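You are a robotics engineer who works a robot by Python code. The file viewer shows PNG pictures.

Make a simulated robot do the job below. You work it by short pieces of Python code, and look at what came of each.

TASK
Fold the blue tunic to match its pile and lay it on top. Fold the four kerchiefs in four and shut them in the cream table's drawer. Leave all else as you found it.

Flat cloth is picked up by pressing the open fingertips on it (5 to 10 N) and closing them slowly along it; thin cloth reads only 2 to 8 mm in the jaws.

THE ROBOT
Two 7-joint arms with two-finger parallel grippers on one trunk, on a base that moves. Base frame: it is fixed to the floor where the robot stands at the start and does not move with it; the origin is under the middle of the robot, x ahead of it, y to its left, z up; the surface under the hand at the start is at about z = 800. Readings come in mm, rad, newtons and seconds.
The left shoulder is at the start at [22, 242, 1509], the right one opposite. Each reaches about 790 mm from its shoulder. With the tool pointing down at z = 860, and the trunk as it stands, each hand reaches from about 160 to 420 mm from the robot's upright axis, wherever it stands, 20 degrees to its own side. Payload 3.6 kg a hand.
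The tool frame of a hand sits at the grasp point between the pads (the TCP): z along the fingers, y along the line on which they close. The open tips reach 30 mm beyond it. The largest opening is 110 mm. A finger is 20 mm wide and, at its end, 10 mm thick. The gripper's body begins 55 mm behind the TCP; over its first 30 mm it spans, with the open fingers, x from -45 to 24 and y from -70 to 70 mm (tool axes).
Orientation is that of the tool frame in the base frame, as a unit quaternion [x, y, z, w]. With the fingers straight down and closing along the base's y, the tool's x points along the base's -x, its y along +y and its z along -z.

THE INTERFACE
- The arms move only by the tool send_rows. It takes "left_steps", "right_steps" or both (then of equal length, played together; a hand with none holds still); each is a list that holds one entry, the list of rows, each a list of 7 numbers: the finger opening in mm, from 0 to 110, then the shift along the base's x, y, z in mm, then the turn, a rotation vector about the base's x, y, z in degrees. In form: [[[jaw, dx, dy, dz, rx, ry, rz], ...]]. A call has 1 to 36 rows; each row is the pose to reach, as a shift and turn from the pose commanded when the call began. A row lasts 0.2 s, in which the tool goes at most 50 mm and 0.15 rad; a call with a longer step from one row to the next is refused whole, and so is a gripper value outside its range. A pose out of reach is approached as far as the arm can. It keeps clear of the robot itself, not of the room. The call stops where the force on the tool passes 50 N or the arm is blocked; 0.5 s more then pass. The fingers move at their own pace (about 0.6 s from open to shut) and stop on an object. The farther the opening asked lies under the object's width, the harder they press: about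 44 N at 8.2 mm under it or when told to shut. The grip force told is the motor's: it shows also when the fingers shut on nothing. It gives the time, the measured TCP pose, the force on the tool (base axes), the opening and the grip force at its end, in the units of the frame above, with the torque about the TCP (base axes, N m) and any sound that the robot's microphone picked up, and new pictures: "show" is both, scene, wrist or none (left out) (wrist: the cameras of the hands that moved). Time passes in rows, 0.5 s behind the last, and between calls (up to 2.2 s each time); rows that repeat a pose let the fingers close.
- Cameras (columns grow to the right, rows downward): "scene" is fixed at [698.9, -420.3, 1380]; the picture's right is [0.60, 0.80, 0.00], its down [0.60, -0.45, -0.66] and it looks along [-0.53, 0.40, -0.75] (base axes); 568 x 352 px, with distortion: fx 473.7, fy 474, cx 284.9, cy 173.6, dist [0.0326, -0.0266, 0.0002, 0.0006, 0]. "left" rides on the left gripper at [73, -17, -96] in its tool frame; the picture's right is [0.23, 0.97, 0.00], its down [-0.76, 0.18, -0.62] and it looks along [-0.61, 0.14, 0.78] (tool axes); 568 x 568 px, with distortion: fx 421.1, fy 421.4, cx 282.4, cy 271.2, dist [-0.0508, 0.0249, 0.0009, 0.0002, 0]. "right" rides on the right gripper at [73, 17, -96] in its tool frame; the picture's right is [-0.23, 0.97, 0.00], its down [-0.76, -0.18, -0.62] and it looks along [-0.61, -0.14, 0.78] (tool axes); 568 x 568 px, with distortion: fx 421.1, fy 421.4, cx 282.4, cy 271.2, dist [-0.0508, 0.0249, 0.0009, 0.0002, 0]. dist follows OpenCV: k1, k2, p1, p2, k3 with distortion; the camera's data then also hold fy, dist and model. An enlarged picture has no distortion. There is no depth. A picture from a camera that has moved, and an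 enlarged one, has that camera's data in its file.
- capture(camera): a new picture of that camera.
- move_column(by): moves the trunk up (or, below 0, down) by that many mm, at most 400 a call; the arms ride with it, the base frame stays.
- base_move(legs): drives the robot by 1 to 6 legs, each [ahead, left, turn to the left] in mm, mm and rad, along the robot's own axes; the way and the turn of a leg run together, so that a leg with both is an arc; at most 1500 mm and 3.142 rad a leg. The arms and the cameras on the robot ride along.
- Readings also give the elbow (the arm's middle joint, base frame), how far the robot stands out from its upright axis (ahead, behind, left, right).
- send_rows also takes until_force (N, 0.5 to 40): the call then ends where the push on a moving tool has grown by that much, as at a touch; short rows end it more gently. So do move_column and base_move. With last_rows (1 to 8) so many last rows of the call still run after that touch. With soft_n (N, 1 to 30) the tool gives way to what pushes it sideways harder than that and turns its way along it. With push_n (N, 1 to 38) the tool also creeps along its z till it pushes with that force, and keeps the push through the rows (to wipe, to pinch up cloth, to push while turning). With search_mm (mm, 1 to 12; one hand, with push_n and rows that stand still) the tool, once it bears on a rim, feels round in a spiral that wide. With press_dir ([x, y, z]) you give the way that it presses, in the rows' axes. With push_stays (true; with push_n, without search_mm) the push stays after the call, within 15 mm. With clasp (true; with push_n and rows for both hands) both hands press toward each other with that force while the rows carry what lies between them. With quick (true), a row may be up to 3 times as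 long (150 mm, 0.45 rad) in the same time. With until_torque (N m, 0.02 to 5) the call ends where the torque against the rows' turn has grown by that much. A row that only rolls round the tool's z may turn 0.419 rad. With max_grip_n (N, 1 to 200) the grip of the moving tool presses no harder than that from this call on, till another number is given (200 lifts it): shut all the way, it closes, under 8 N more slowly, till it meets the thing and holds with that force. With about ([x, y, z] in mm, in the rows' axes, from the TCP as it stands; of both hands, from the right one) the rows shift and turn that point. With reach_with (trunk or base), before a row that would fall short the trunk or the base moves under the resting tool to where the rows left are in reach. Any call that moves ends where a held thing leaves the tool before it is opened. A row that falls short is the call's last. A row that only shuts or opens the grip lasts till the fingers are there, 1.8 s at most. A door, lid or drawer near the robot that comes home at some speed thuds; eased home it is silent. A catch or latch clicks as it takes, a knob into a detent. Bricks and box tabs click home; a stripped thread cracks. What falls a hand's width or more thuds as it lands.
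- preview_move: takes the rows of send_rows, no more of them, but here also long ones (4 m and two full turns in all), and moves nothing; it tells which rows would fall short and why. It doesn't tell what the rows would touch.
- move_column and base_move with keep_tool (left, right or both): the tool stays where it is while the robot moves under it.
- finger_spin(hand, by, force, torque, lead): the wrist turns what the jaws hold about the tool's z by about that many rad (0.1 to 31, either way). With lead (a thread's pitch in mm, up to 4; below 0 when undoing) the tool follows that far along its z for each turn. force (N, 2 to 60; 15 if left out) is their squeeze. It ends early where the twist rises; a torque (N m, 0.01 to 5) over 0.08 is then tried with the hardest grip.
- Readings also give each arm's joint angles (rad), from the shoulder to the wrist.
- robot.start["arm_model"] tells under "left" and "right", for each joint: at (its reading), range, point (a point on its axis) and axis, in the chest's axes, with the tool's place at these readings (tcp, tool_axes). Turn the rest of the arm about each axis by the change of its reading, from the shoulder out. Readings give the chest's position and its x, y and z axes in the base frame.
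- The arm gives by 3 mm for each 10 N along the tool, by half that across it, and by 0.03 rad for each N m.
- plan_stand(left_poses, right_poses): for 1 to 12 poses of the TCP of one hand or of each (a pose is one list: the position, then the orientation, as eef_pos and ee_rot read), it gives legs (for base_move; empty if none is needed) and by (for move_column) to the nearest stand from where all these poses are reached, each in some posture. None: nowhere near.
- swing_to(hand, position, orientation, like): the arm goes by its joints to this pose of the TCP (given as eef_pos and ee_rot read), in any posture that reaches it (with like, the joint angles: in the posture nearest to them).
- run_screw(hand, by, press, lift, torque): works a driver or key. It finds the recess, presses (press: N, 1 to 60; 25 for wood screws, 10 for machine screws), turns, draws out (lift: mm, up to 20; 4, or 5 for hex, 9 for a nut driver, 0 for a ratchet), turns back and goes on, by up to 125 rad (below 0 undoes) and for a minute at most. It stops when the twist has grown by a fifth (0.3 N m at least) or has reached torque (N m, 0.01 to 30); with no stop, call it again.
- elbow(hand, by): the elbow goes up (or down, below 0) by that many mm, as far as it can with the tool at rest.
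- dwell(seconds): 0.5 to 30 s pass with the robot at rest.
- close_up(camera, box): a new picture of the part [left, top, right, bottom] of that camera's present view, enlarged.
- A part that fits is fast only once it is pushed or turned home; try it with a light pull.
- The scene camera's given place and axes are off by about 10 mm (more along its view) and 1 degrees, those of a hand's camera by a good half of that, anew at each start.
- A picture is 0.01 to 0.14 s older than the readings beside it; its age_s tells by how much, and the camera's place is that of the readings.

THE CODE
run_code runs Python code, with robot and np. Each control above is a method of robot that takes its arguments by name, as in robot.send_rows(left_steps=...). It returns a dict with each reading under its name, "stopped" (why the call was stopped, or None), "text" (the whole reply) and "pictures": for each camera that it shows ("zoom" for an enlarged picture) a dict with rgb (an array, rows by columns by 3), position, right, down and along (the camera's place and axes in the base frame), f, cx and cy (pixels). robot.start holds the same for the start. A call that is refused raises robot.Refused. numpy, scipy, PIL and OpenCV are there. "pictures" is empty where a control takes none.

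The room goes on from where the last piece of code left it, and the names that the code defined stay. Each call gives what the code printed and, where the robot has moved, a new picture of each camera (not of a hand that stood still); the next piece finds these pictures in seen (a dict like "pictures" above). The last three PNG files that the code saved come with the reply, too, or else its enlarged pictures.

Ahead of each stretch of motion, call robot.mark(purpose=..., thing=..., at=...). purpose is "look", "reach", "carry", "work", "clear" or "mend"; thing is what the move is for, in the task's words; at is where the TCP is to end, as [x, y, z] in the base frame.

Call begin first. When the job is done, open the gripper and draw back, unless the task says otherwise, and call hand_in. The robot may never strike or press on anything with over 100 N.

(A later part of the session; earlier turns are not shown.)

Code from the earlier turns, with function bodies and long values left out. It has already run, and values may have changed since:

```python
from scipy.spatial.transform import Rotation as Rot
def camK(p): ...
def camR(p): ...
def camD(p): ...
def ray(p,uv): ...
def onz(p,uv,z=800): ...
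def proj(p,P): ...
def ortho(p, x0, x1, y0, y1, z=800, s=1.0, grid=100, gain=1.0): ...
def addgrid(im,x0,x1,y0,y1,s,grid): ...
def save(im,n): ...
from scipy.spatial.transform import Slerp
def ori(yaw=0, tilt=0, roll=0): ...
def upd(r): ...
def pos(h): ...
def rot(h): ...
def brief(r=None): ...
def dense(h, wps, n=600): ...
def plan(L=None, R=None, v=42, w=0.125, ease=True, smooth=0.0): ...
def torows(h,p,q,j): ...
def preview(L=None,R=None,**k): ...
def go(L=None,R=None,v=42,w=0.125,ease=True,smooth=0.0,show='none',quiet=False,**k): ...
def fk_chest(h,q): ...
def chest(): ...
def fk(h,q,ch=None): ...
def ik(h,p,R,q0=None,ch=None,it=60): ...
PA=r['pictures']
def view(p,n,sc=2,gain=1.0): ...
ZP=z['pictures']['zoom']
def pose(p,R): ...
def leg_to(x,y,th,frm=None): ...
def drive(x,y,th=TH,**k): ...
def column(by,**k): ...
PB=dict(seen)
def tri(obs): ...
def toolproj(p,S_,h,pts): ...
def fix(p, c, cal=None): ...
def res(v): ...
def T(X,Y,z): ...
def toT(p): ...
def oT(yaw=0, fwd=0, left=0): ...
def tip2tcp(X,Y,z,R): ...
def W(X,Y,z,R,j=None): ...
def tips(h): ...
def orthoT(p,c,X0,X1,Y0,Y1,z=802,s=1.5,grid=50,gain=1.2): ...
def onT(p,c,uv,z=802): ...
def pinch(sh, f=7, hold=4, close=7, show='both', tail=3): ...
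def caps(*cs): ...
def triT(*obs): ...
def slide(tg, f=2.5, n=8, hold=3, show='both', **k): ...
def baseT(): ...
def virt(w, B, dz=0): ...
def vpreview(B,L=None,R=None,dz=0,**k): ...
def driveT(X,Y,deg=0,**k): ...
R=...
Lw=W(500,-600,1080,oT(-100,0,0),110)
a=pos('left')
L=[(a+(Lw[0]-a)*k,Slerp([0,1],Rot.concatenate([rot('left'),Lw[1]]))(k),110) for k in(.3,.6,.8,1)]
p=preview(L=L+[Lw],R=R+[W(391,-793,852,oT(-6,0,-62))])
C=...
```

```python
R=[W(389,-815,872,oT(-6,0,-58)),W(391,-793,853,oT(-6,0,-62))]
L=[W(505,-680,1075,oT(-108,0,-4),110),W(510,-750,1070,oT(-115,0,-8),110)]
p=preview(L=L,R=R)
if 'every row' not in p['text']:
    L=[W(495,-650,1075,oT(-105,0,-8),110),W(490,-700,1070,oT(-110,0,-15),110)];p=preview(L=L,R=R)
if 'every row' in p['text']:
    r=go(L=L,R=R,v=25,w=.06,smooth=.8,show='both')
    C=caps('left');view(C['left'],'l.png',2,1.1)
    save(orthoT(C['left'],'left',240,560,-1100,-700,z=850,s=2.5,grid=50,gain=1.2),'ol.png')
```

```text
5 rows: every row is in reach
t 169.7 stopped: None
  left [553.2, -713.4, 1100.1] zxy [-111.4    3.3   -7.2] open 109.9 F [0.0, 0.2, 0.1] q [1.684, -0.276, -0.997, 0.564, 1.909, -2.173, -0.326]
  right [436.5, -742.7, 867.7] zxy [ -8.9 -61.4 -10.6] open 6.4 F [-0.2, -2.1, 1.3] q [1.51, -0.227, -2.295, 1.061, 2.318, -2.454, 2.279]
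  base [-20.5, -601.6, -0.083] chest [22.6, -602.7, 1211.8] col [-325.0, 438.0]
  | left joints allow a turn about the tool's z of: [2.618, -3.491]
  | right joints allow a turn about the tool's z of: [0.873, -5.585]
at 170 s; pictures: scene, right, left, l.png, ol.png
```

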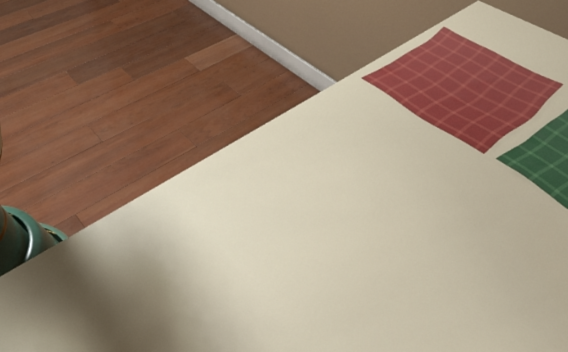

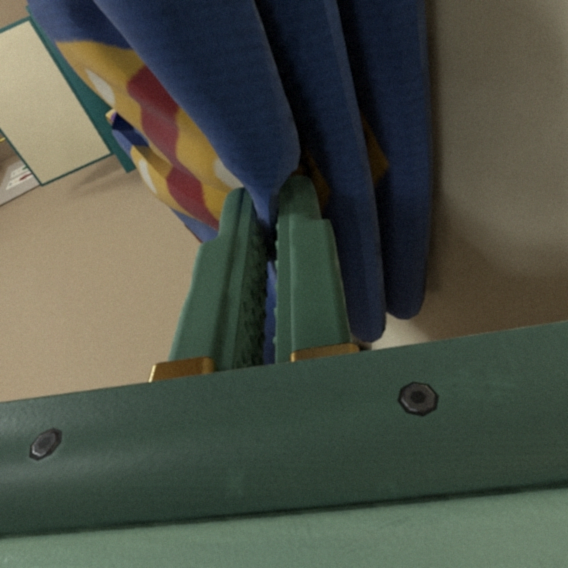

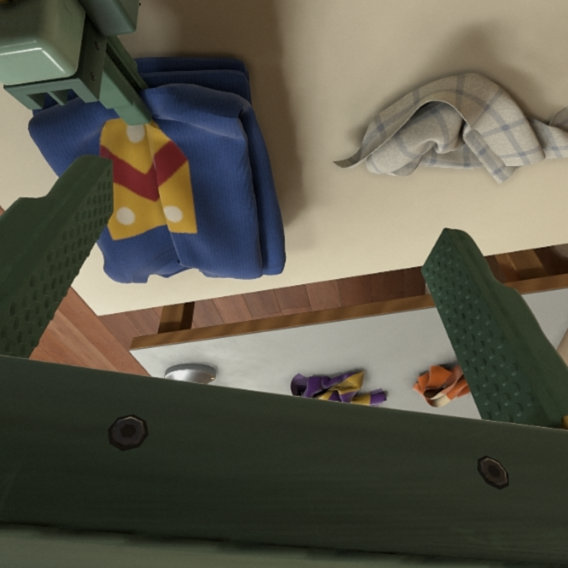

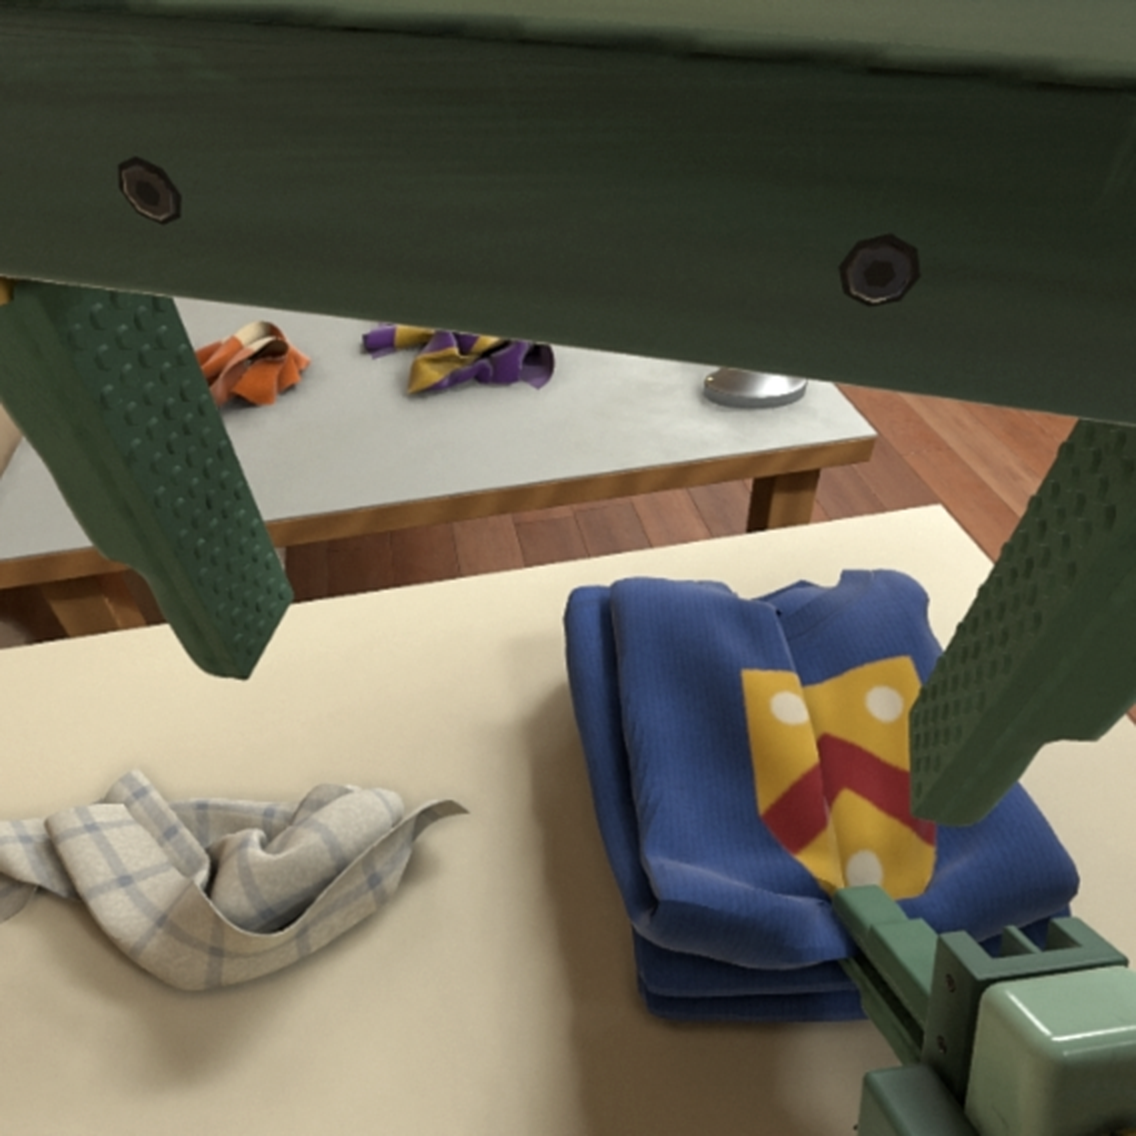

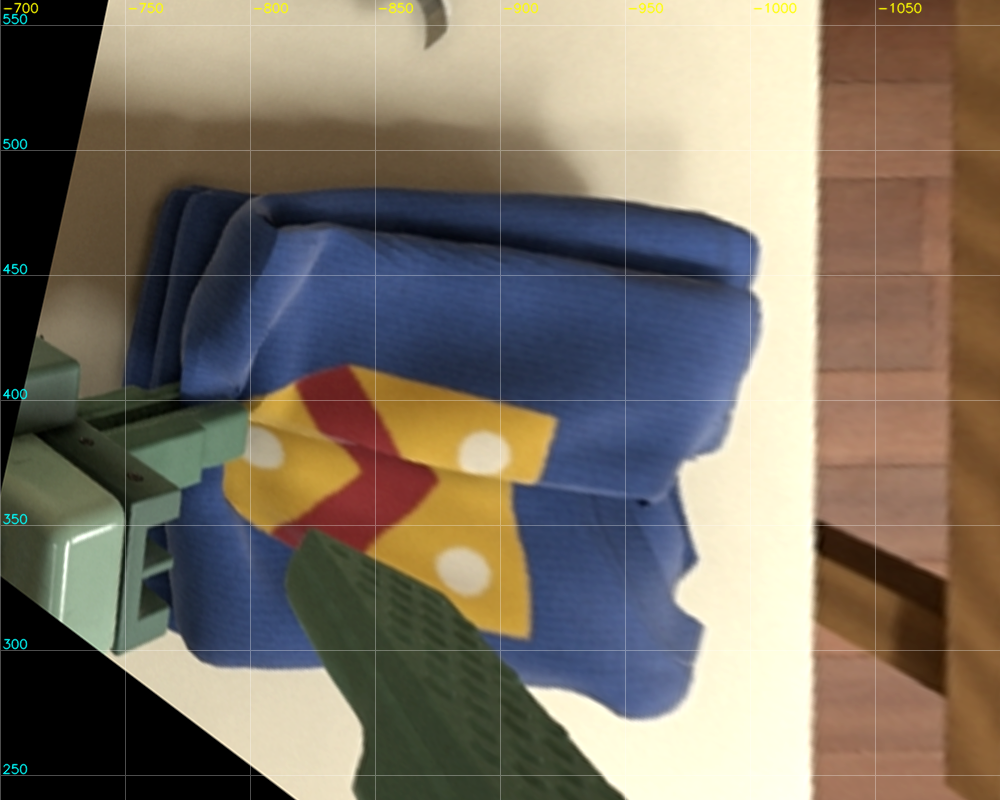

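```python
robot.mark(purpose='clear',thing='the blue tunic',at=list(T(395,-720,930)))
a=tips('right');print(a)
r=go(R=[W(a[0],a[1]+1,a[2]+1,oT(-6,0,-62),22)],v=.5,ease=False,quiet=True)
R=[W(a[0]+4,a[1]+40,a[2]+14,oT(-6,0,-60),24),W(385,-770,915,oT(10,0,-30),30),W(368,-880,935,oT(60,0,-5),45)]
p=preview(R=R)
if 'every row' in p['text']:
    r=go(R=R[:2],v=25,smooth=.6,show='both')
    C=caps('left');view(C['left'],'l.png',2,1.1)
    save(orthoT(C['left'],'left',240,560,-1100,-700,z=852,s=2.5,grid=50,gain=1.2),'ol.png')
    z=robot.close_up(camera='left',box=[20,50,300,330]);view(z['pictures']['zoom'],'z1.png',2,1.3)
```

```text
[ 391.6 -793.8  853.6]
15 rows: every row is in reach
t 172.8 stopped: None
  left [553.4, -713.3, 1099.9] zxy [-111.4    3.4   -7.2] open 109.9 F [0.3, 0.1, 0.1] q [1.681, -0.274, -0.998, 0.567, 1.908, -2.169, -0.325]
  right [429.3, -730.3, 939.3] zxy [ 14.7 -29.1   5.9] open 30.4 F [0.1, -0.7, -0.2] q [1.635, 0.183, -1.829, 1.578, 2.173, -2.258, 1.916]
  base [-20.5, -601.6, -0.083] chest [22.5, -602.6, 1212.3] col [-325.0, 438.0]
  | right joints allow a turn about the tool's z of: [1.571, -5.236]
at 173 s; pictures: scene, right, l.png, ol.png, z1.png
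```

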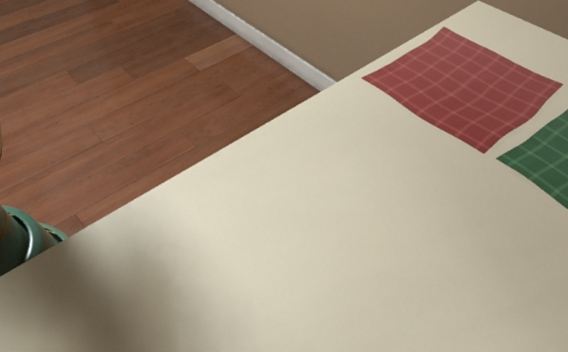

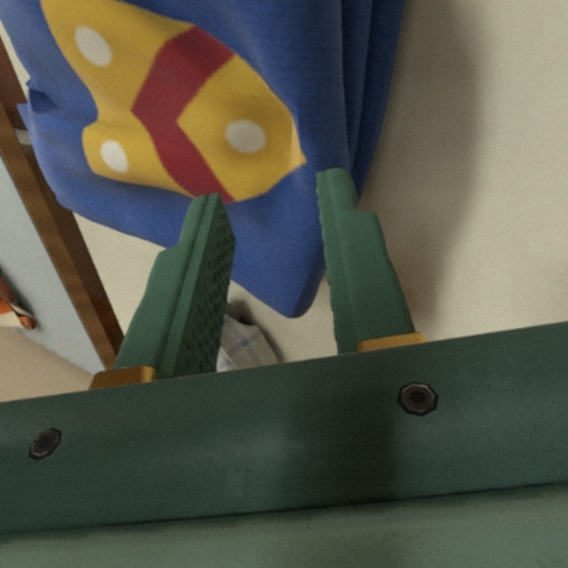

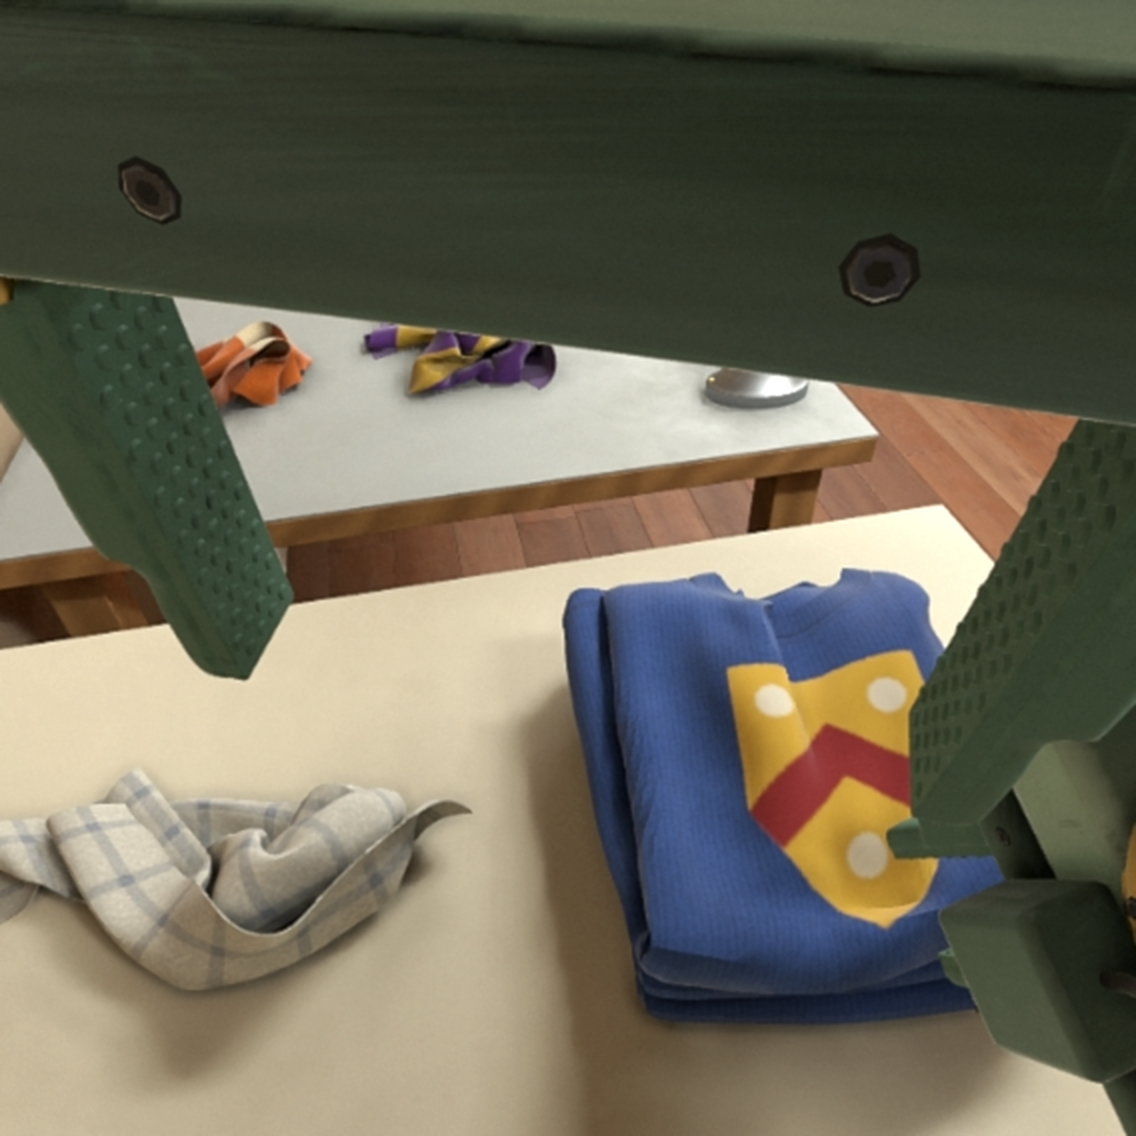

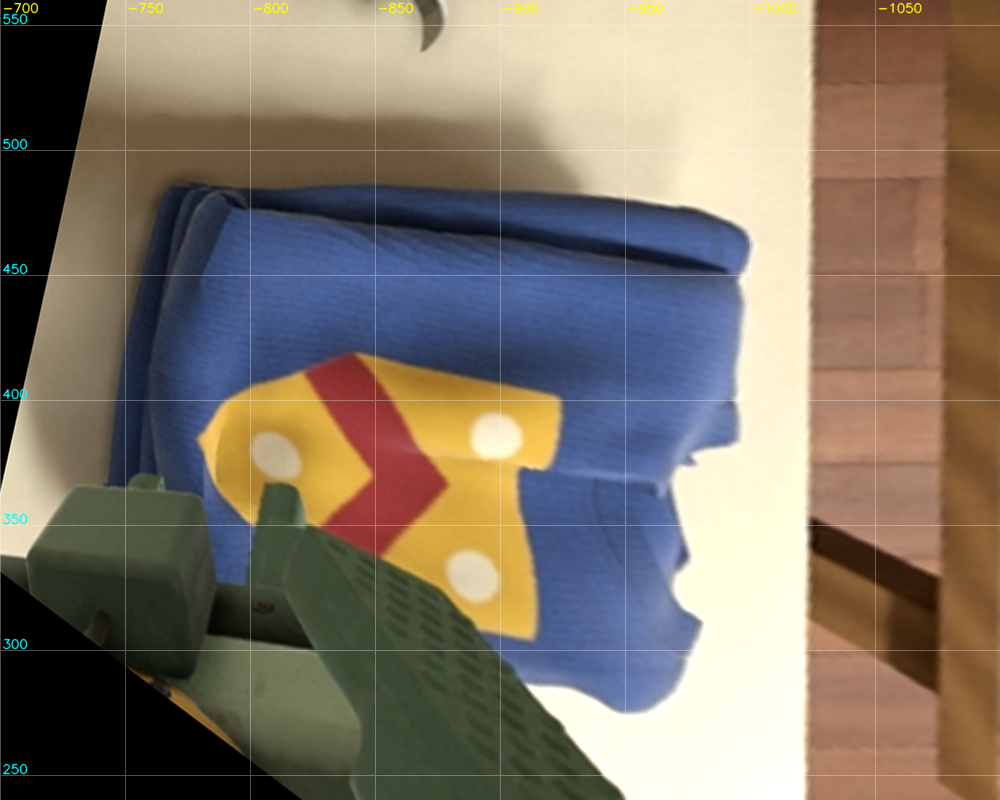

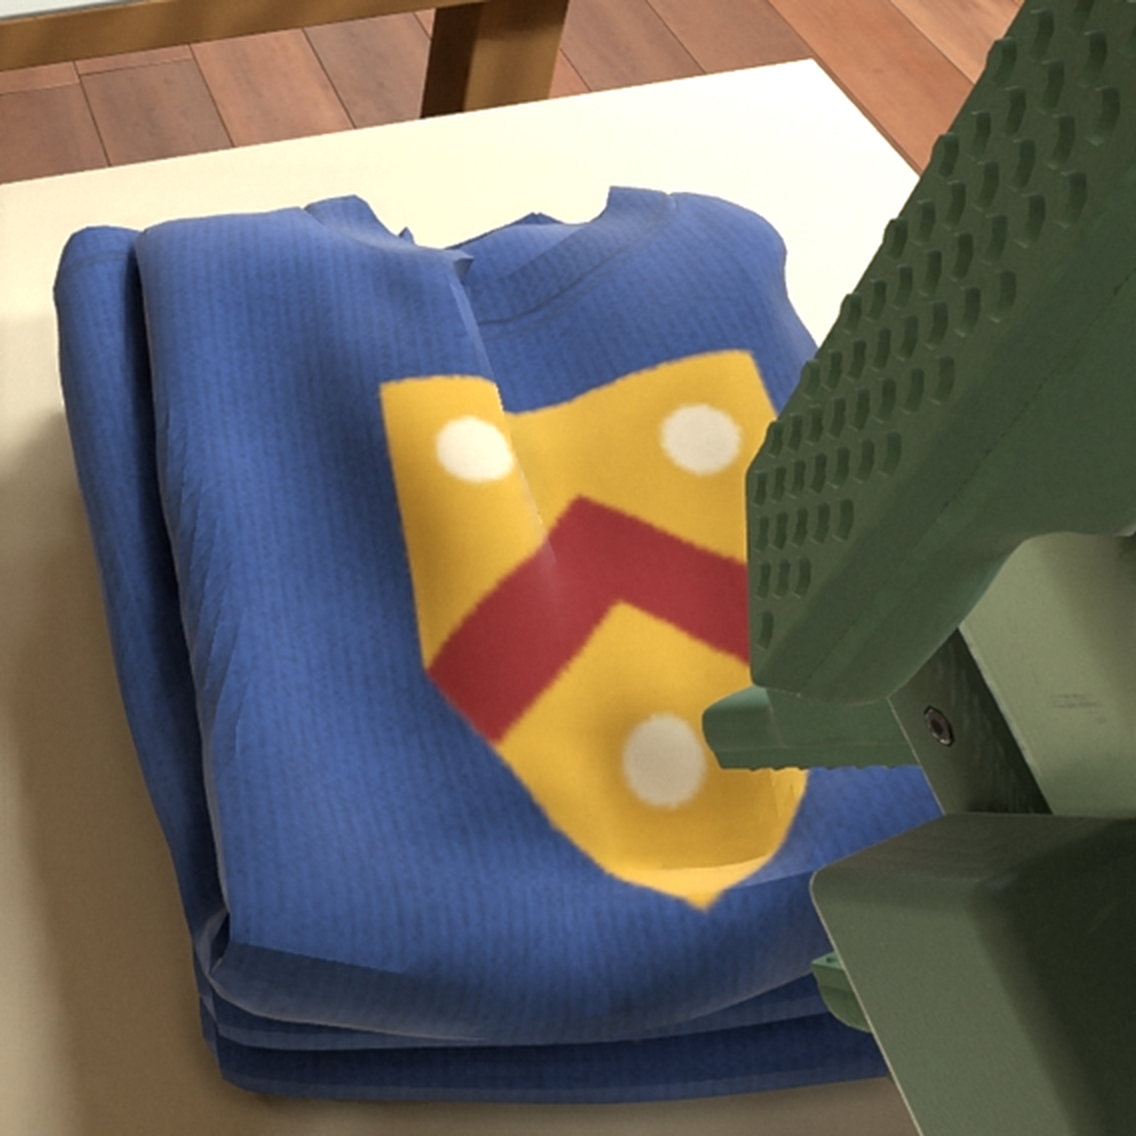

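```python
Z=z['pictures']['zoom'];Rr=seen['right']
fl=lambda x,y:((1136-x)/2-.5,(1136-y)/2-.5)
for a,b in[((475,448),(113,156)),((702,437),(94,47)),((664,760),(245,137))]: print(triT((Z,'left',fl(*a)),(Rr,'right',b)))
R=[W(372,-870,925,oT(50,0,-10),45),W(370,-948,905,oT(84),56),W(370,-950,862,oT(84),56)]
p=preview(R=R)
if 'every row' in p['text']:
    robot.mark(purpose='work',thing='the blue tunic (smooth the chest)',at=list(T(383,-950,872)))
    r=go(R=R,v=35,smooth=.5,quiet=True)
    r=slide({'right':(13,-1,0,84)},f=2.5,n=7,hold=5,show='none')
    a=tips('right')
    r=go(R=[W(a[0],a[1],890,oT(84),84),W(300,-900,990,oT(20),100)],v=35,show='both')
    C=caps('left','right');view(C['left'],'l.png',2,1.1);view(C['right'],'r.png',2,1.1)
    save(orthoT(C['left'],'left',240,560,-1100,-700,z=855,s=2.5,grid=50,gain=1.2),'ol.png')
```

```text
(array([ 396.4, -879.7,  883.5]), [6.8, 6.5])
(array([ 345.6, -870.7,  883.5]), [6.4, 7.5])
(array([ 382.7, -807.4,  866.7]), [8.7, 7.6])
14 rows: every row is in reach
t 179.2 stopped: None
  left [553.1, -713.5, 1100.0] zxy [-111.4    3.4   -7.2] open 109.9 F [0.4, 0.2, 0.3] q [1.681, -0.274, -0.998, 0.567, 1.906, -2.169, -0.325]
  right [438.2, -926.9, 885.1] zxy [87.2  0.1 -0.1] open 82.4 F [-1.5, -0.5, 1.6] q [1.045, 0.853, -1.087, 1.676, 1.784, -1.923, -0.264]
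  base [-20.5, -601.6, -0.083] chest [22.2, -602.7, 1212.4] col [-325.0, 438.0]
  | right joints allow a turn about the tool's z of: [3.316, -2.793]
  tips [[382.4, -951.2, 855.1]]
t 181.7 stopped: None
  left [553.3, -713.5, 1099.8] zxy [-111.4    3.4   -7.2] open 109.9 F [0.3, 0.1, 0.2] q [1.681, -0.274, -0.998, 0.567, 1.908, -2.169, -0.325]
  right [353.0, -880.6, 1018.9] zxy [23.3 -0.  -0.2] open 99.5 F [0.3, -0.1, -0.4] q [1.491, 1.038, -1.332, 2.175, 2.215, -2.066, 1.332]
  base [-20.5, -601.6, -0.083] chest [22.5, -602.7, 1212.4] col [-325.0, 438.0]
  | right joints allow a turn about the tool's z of: [1.745, -4.887]
at 182 s; pictures: scene, right, l.png, r.png, ol.png
```

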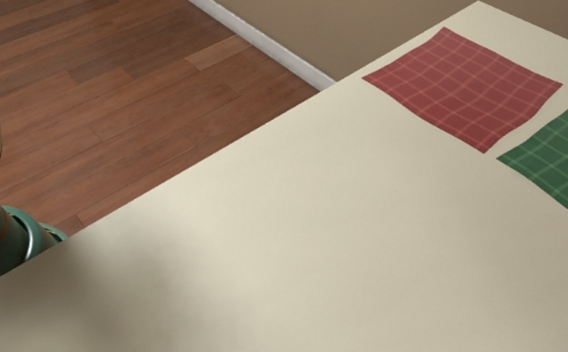

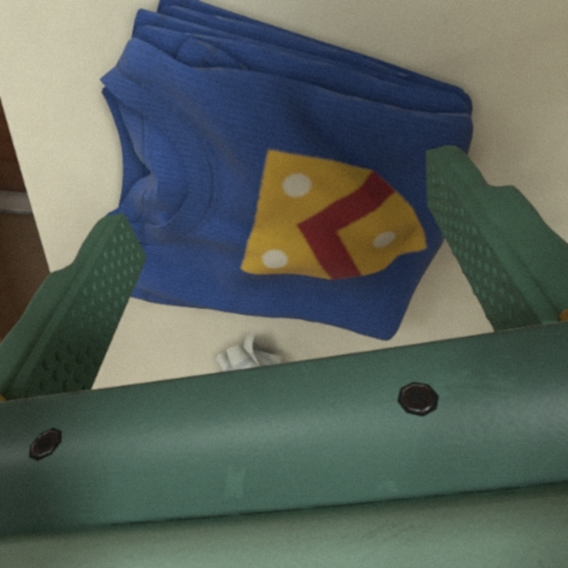

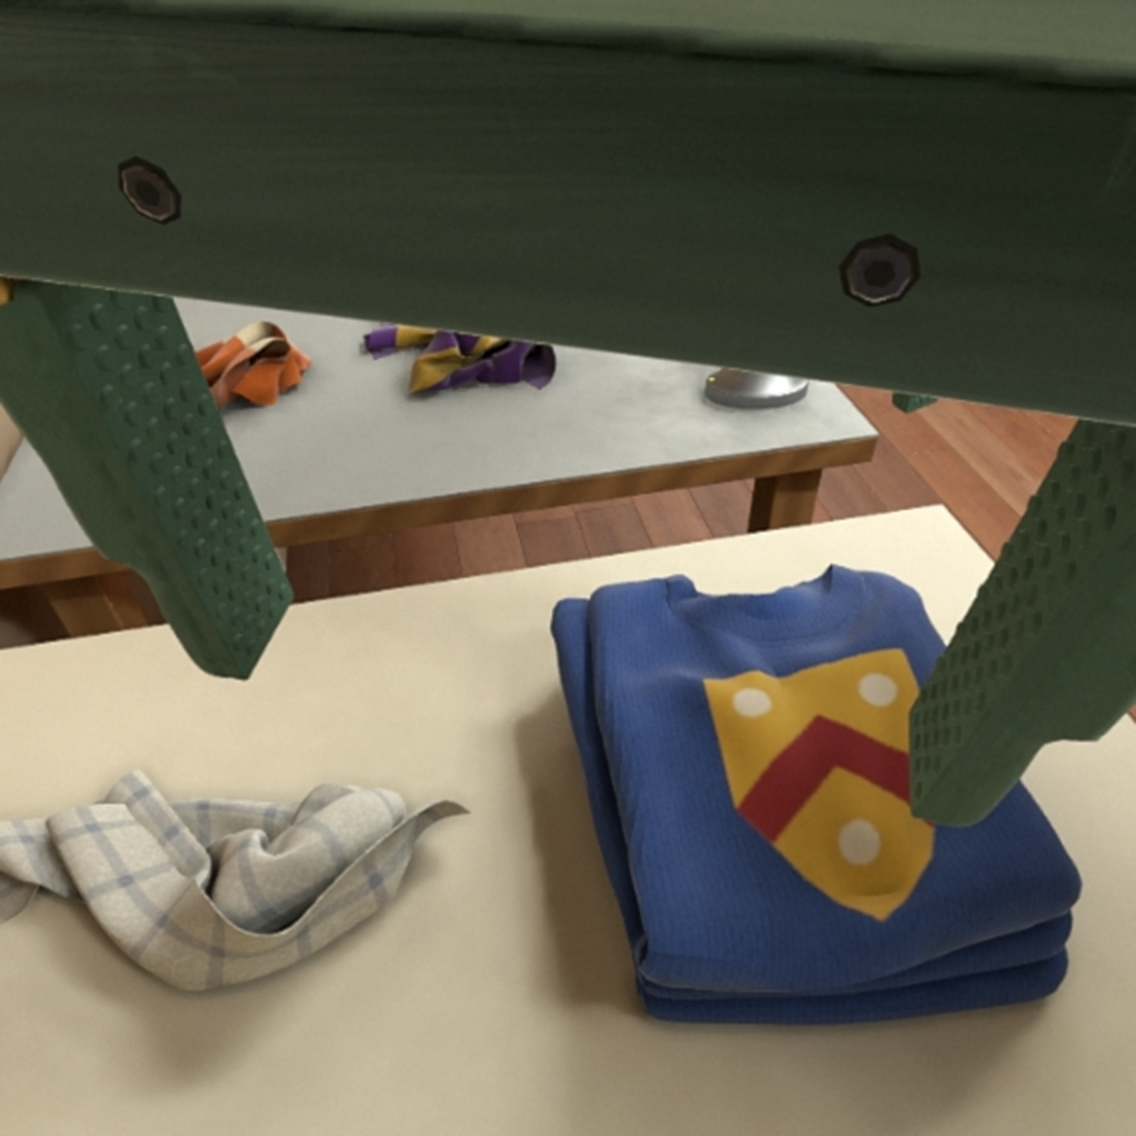

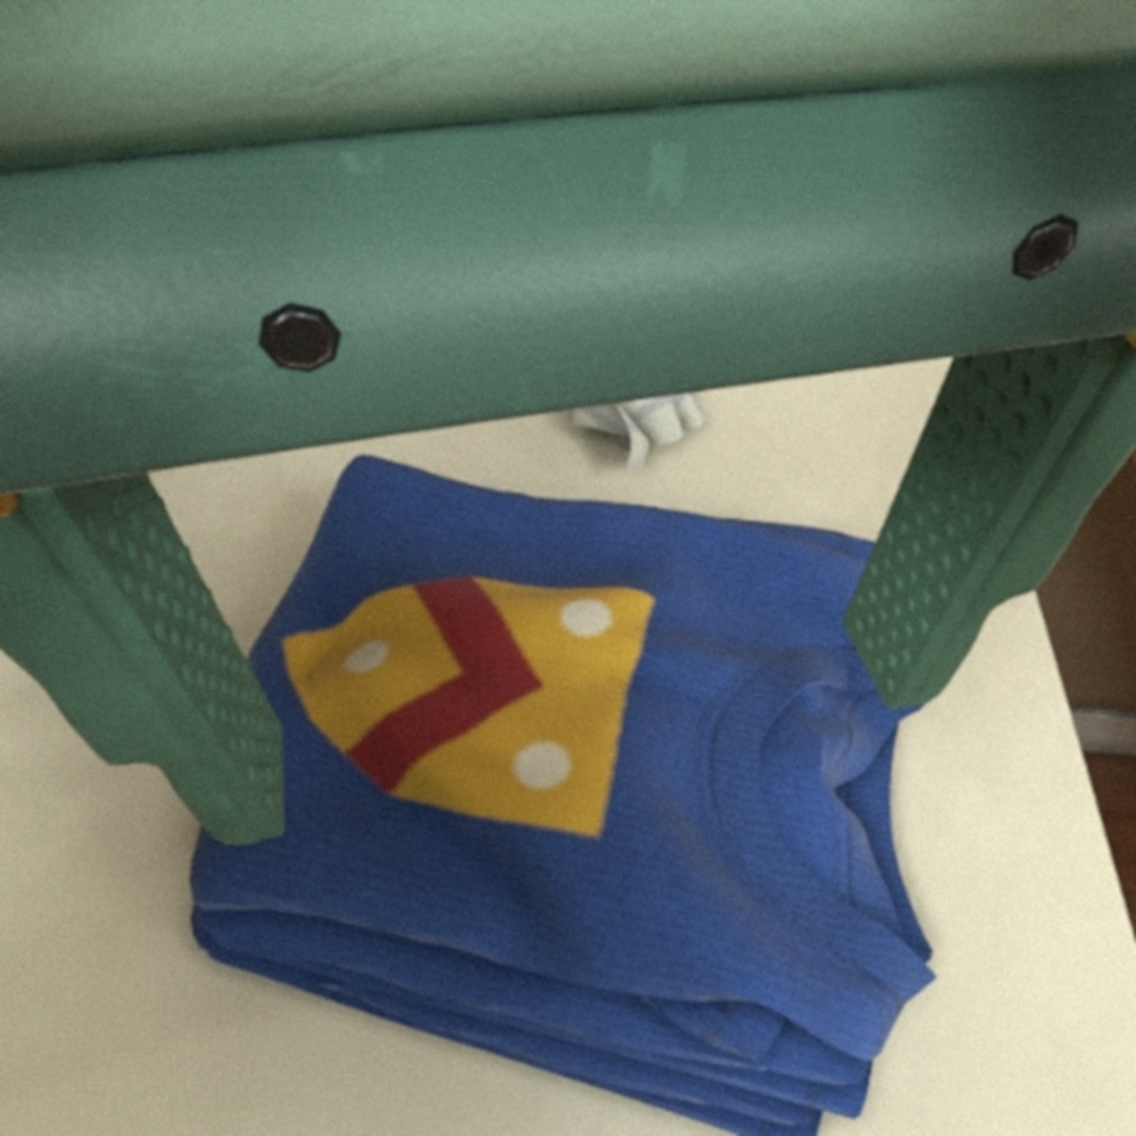

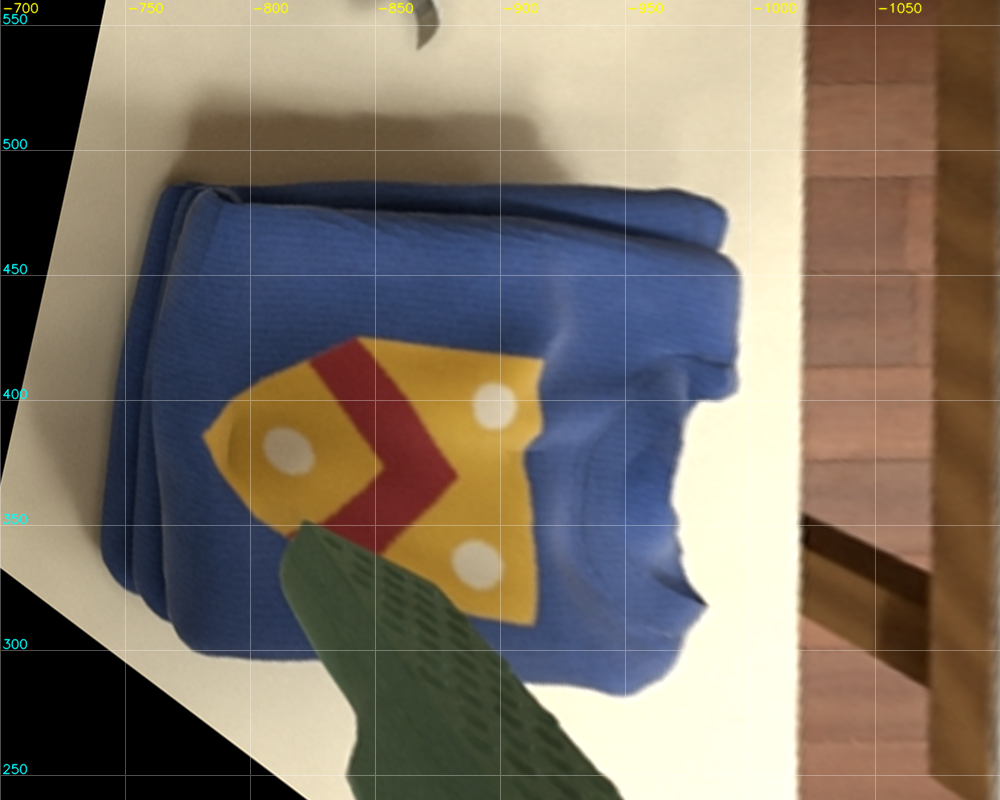

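```python
for n,a,b in[('far dot',(751,703),(586,618)),('near dot',(877,690),(541,764)),('low dot',(859,843),(365,656)),('tip',(884,920),(284,637)),('emb near',(904,649),(600,837)),('emb far',(703,680),(655,595)),('neck near',(834,566),(935,975)),('chev',(818,716),(542,685))]:
    print(n,triT((C['left'],'left',fl(*a)),(C['right'],'right',fl(*b))))
z=robot.close_up(camera='right',box=[90,0,480,350]);view(z['pictures']['zoom'],'z1.png',2,1.2)
save(orthoT(C['right'],'right',240,560,-1100,-700,z=860,s=2.5,grid=50,gain=1.2),'or.png')
```

```text
far dot (array([ 405.7, -887.6,  871.9]), [2.7, 3.4])
near dot (array([ 346.7, -880. ,  873.4]), [2.8, 4.0])
low dot (array([ 385.3, -811.7,  864.9]), [2.2, 2.4])
tip (array([ 390.1, -779.4,  864. ]), [2.8, 2.8])
emb near (array([ 323.9, -900.1,  875.4]), [3.6, 5.8])
emb far (array([ 421.7, -910.7,  867.5]), [3.5, 4.5])
neck near (array([  306.4, -1005.6,   836.5]), [4.3, 8.3])
chev (array([ 377.6, -875.4,  869.2]), [3.2, 4.2])
at 182 s; pictures: z1.png, or.png
```

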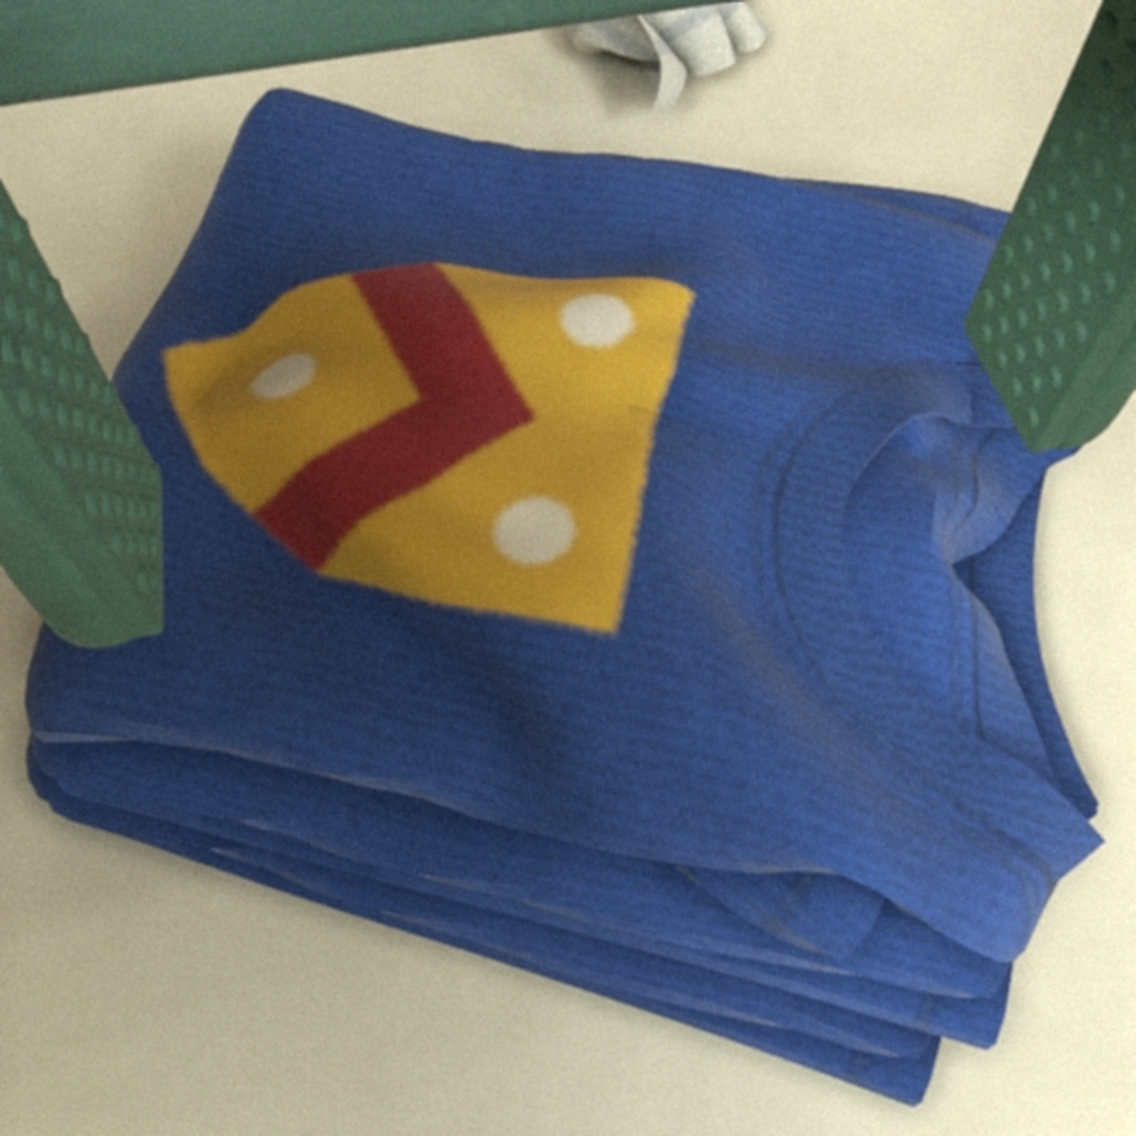

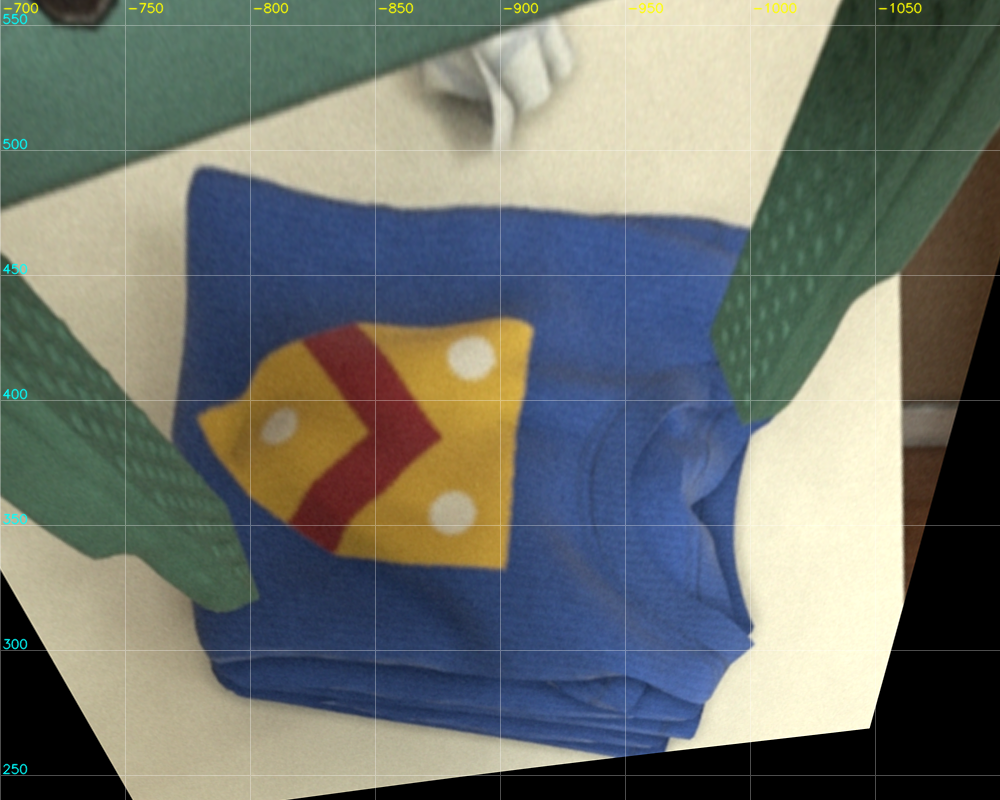

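```python
robot.mark(purpose='work',thing='the blue tunic (pat it flat)',at=list(T(376,-878,872)))
r=go(R=[W(372,-880,905,oT(-5),44),W(374,-880,862,oT(-5),44)],v=35,smooth=.5,quiet=True)
r=upd(robot.send_rows(right_steps=[[[44,0,0,0,0,0,0]]*7],push_n=12));brief(r);print(tips('right'))
a=tips('right')
r=go(R=[W(a[0],a[1],890,oT(-5),44),W(330,-870,1000,oT(0,5),100)],v=35,show='both')
C=caps('left','right');view(C['left'],'l.png',2,1.1);view(C['right'],'r.png',2,1.1)
```

```text
t 184.9 stopped: None
  left [552.6, -713.0, 1100.1] zxy [-111.2    3.5   -7.3] open 109.9 F [0.3, 0.1, 0.0] q [1.681, -0.274, -0.998, 0.567, 1.906, -2.168, -0.326]
  right [425.9, -856.4, 883.2] zxy [-1.5  0.1  0.1] open 44.4 F [-0.6, -0.5, 11.0] q [1.222, 0.778, -1.372, 1.763, 1.785, -1.808, 1.477]
  base [-20.5, -601.6, -0.083] chest [21.8, -602.3, 1212.4] col [-325.0, 438.0]
  | right joints allow a turn about the tool's z of: [1.571, -4.538]
[ 374.3 -880.1  853.2]
t 186.5 stopped: None
  left [553.3, -713.6, 1099.8] zxy [-111.4    3.4   -7.2] open 109.9 F [0.5, 0.0, 0.0] q [1.681, -0.274, -0.998, 0.567, 1.908, -2.169, -0.325]
  right [378.0, -849.2, 1025.8] zxy [ 3.2 -0.3 -5.2] open 100.3 F [0.2, 0.0, -0.4] q [1.545, 0.934, -1.372, 2.149, 2.124, -2.016, 1.731]
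  base [-20.5, -601.6, -0.083] chest [22.6, -602.8, 1212.6] col [-325.0, 438.0]
  | right joints allow a turn about the tool's z of: [1.396, -5.236]
at 187 s; pictures: scene, right, l.png, r.png
```

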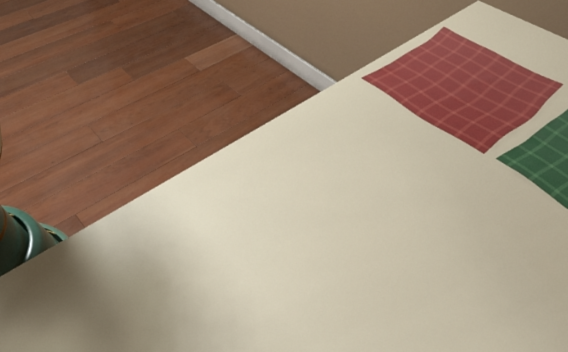

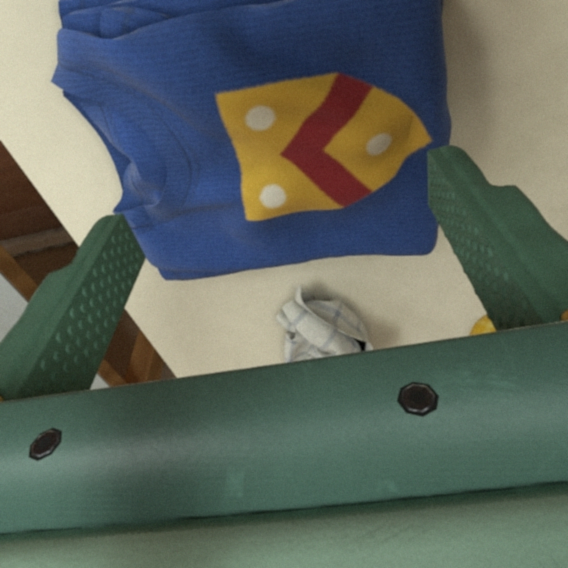

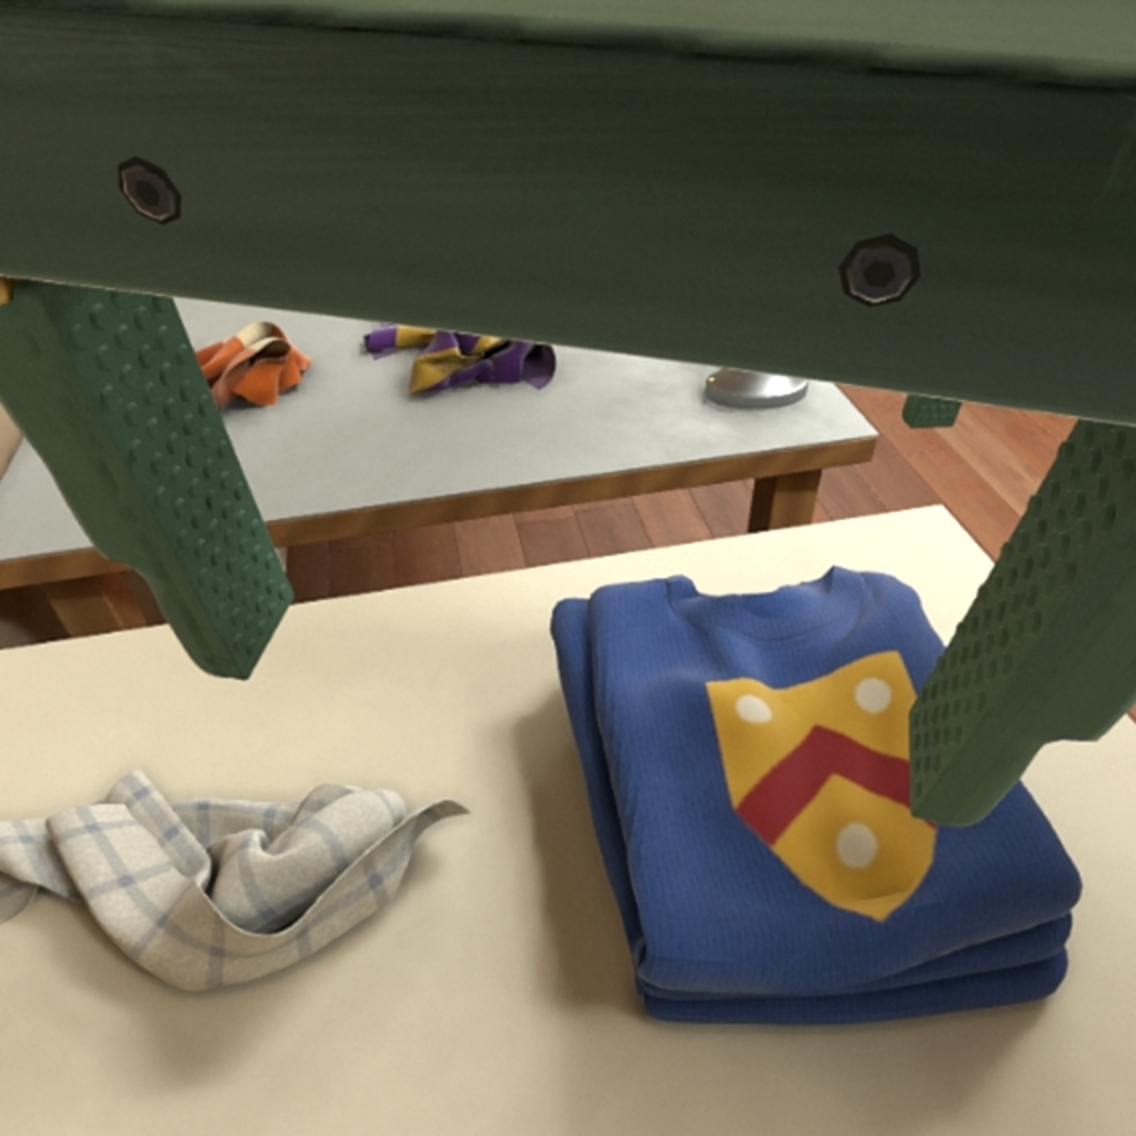

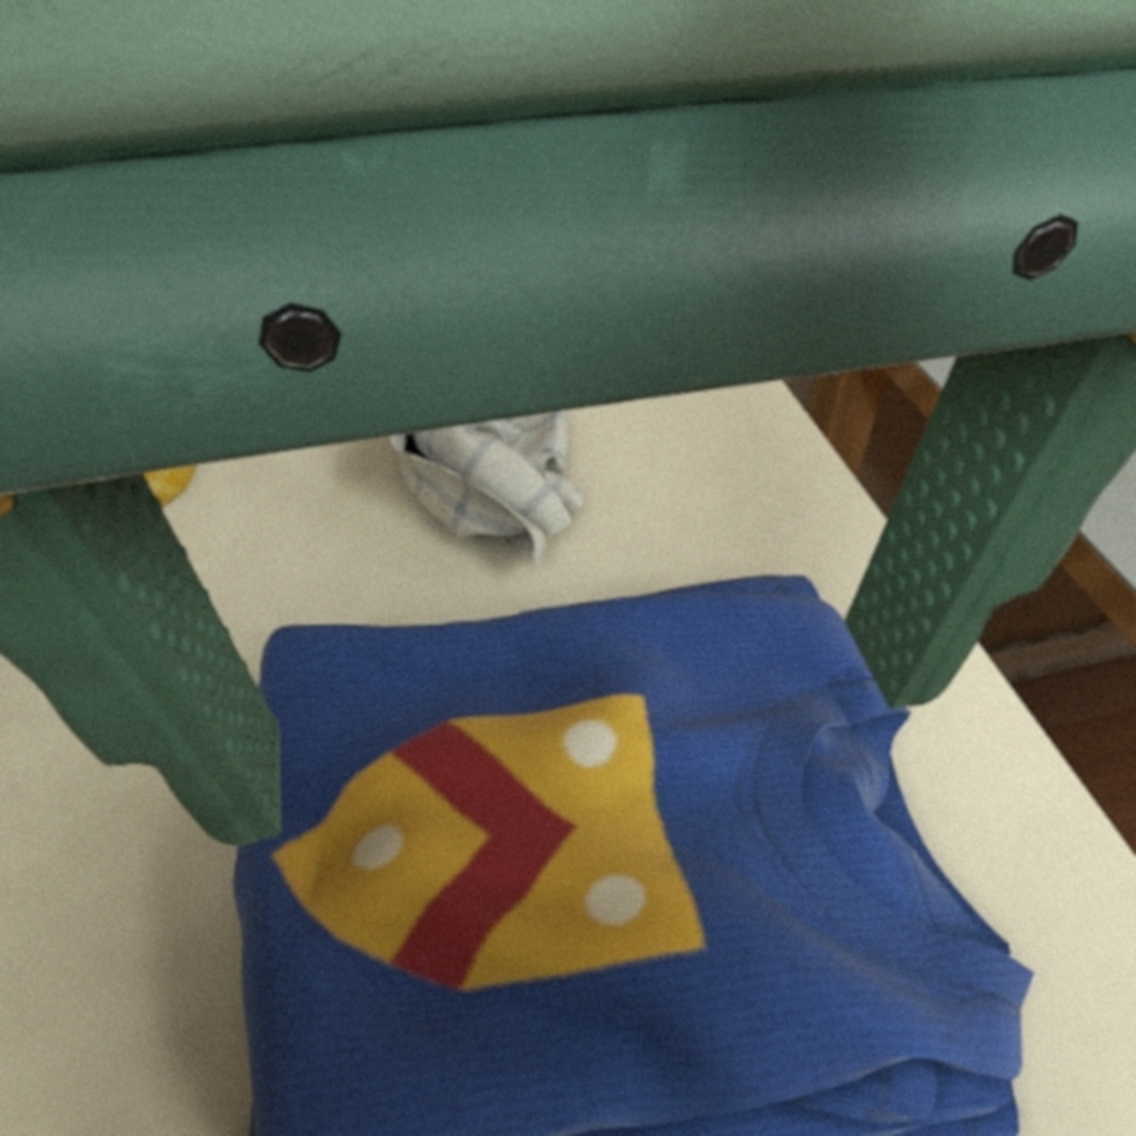

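```python
ZL=robot.close_up(camera='left',box=[320,60,470,210])['pictures']['zoom'];view(ZL,'z1.png',2,1.1)
ZR=robot.close_up(camera='right',box=[265,270,385,390])['pictures']['zoom'];view(ZR,'z2.png',2,1.1)
ZL2=robot.close_up(camera='left',box=[318,20,568,270])['pictures']['zoom'];view(ZL2,'z3.png',2,1.1)
```

```text
at 187 s; pictures: z1.png, z2.png, z3.png
```

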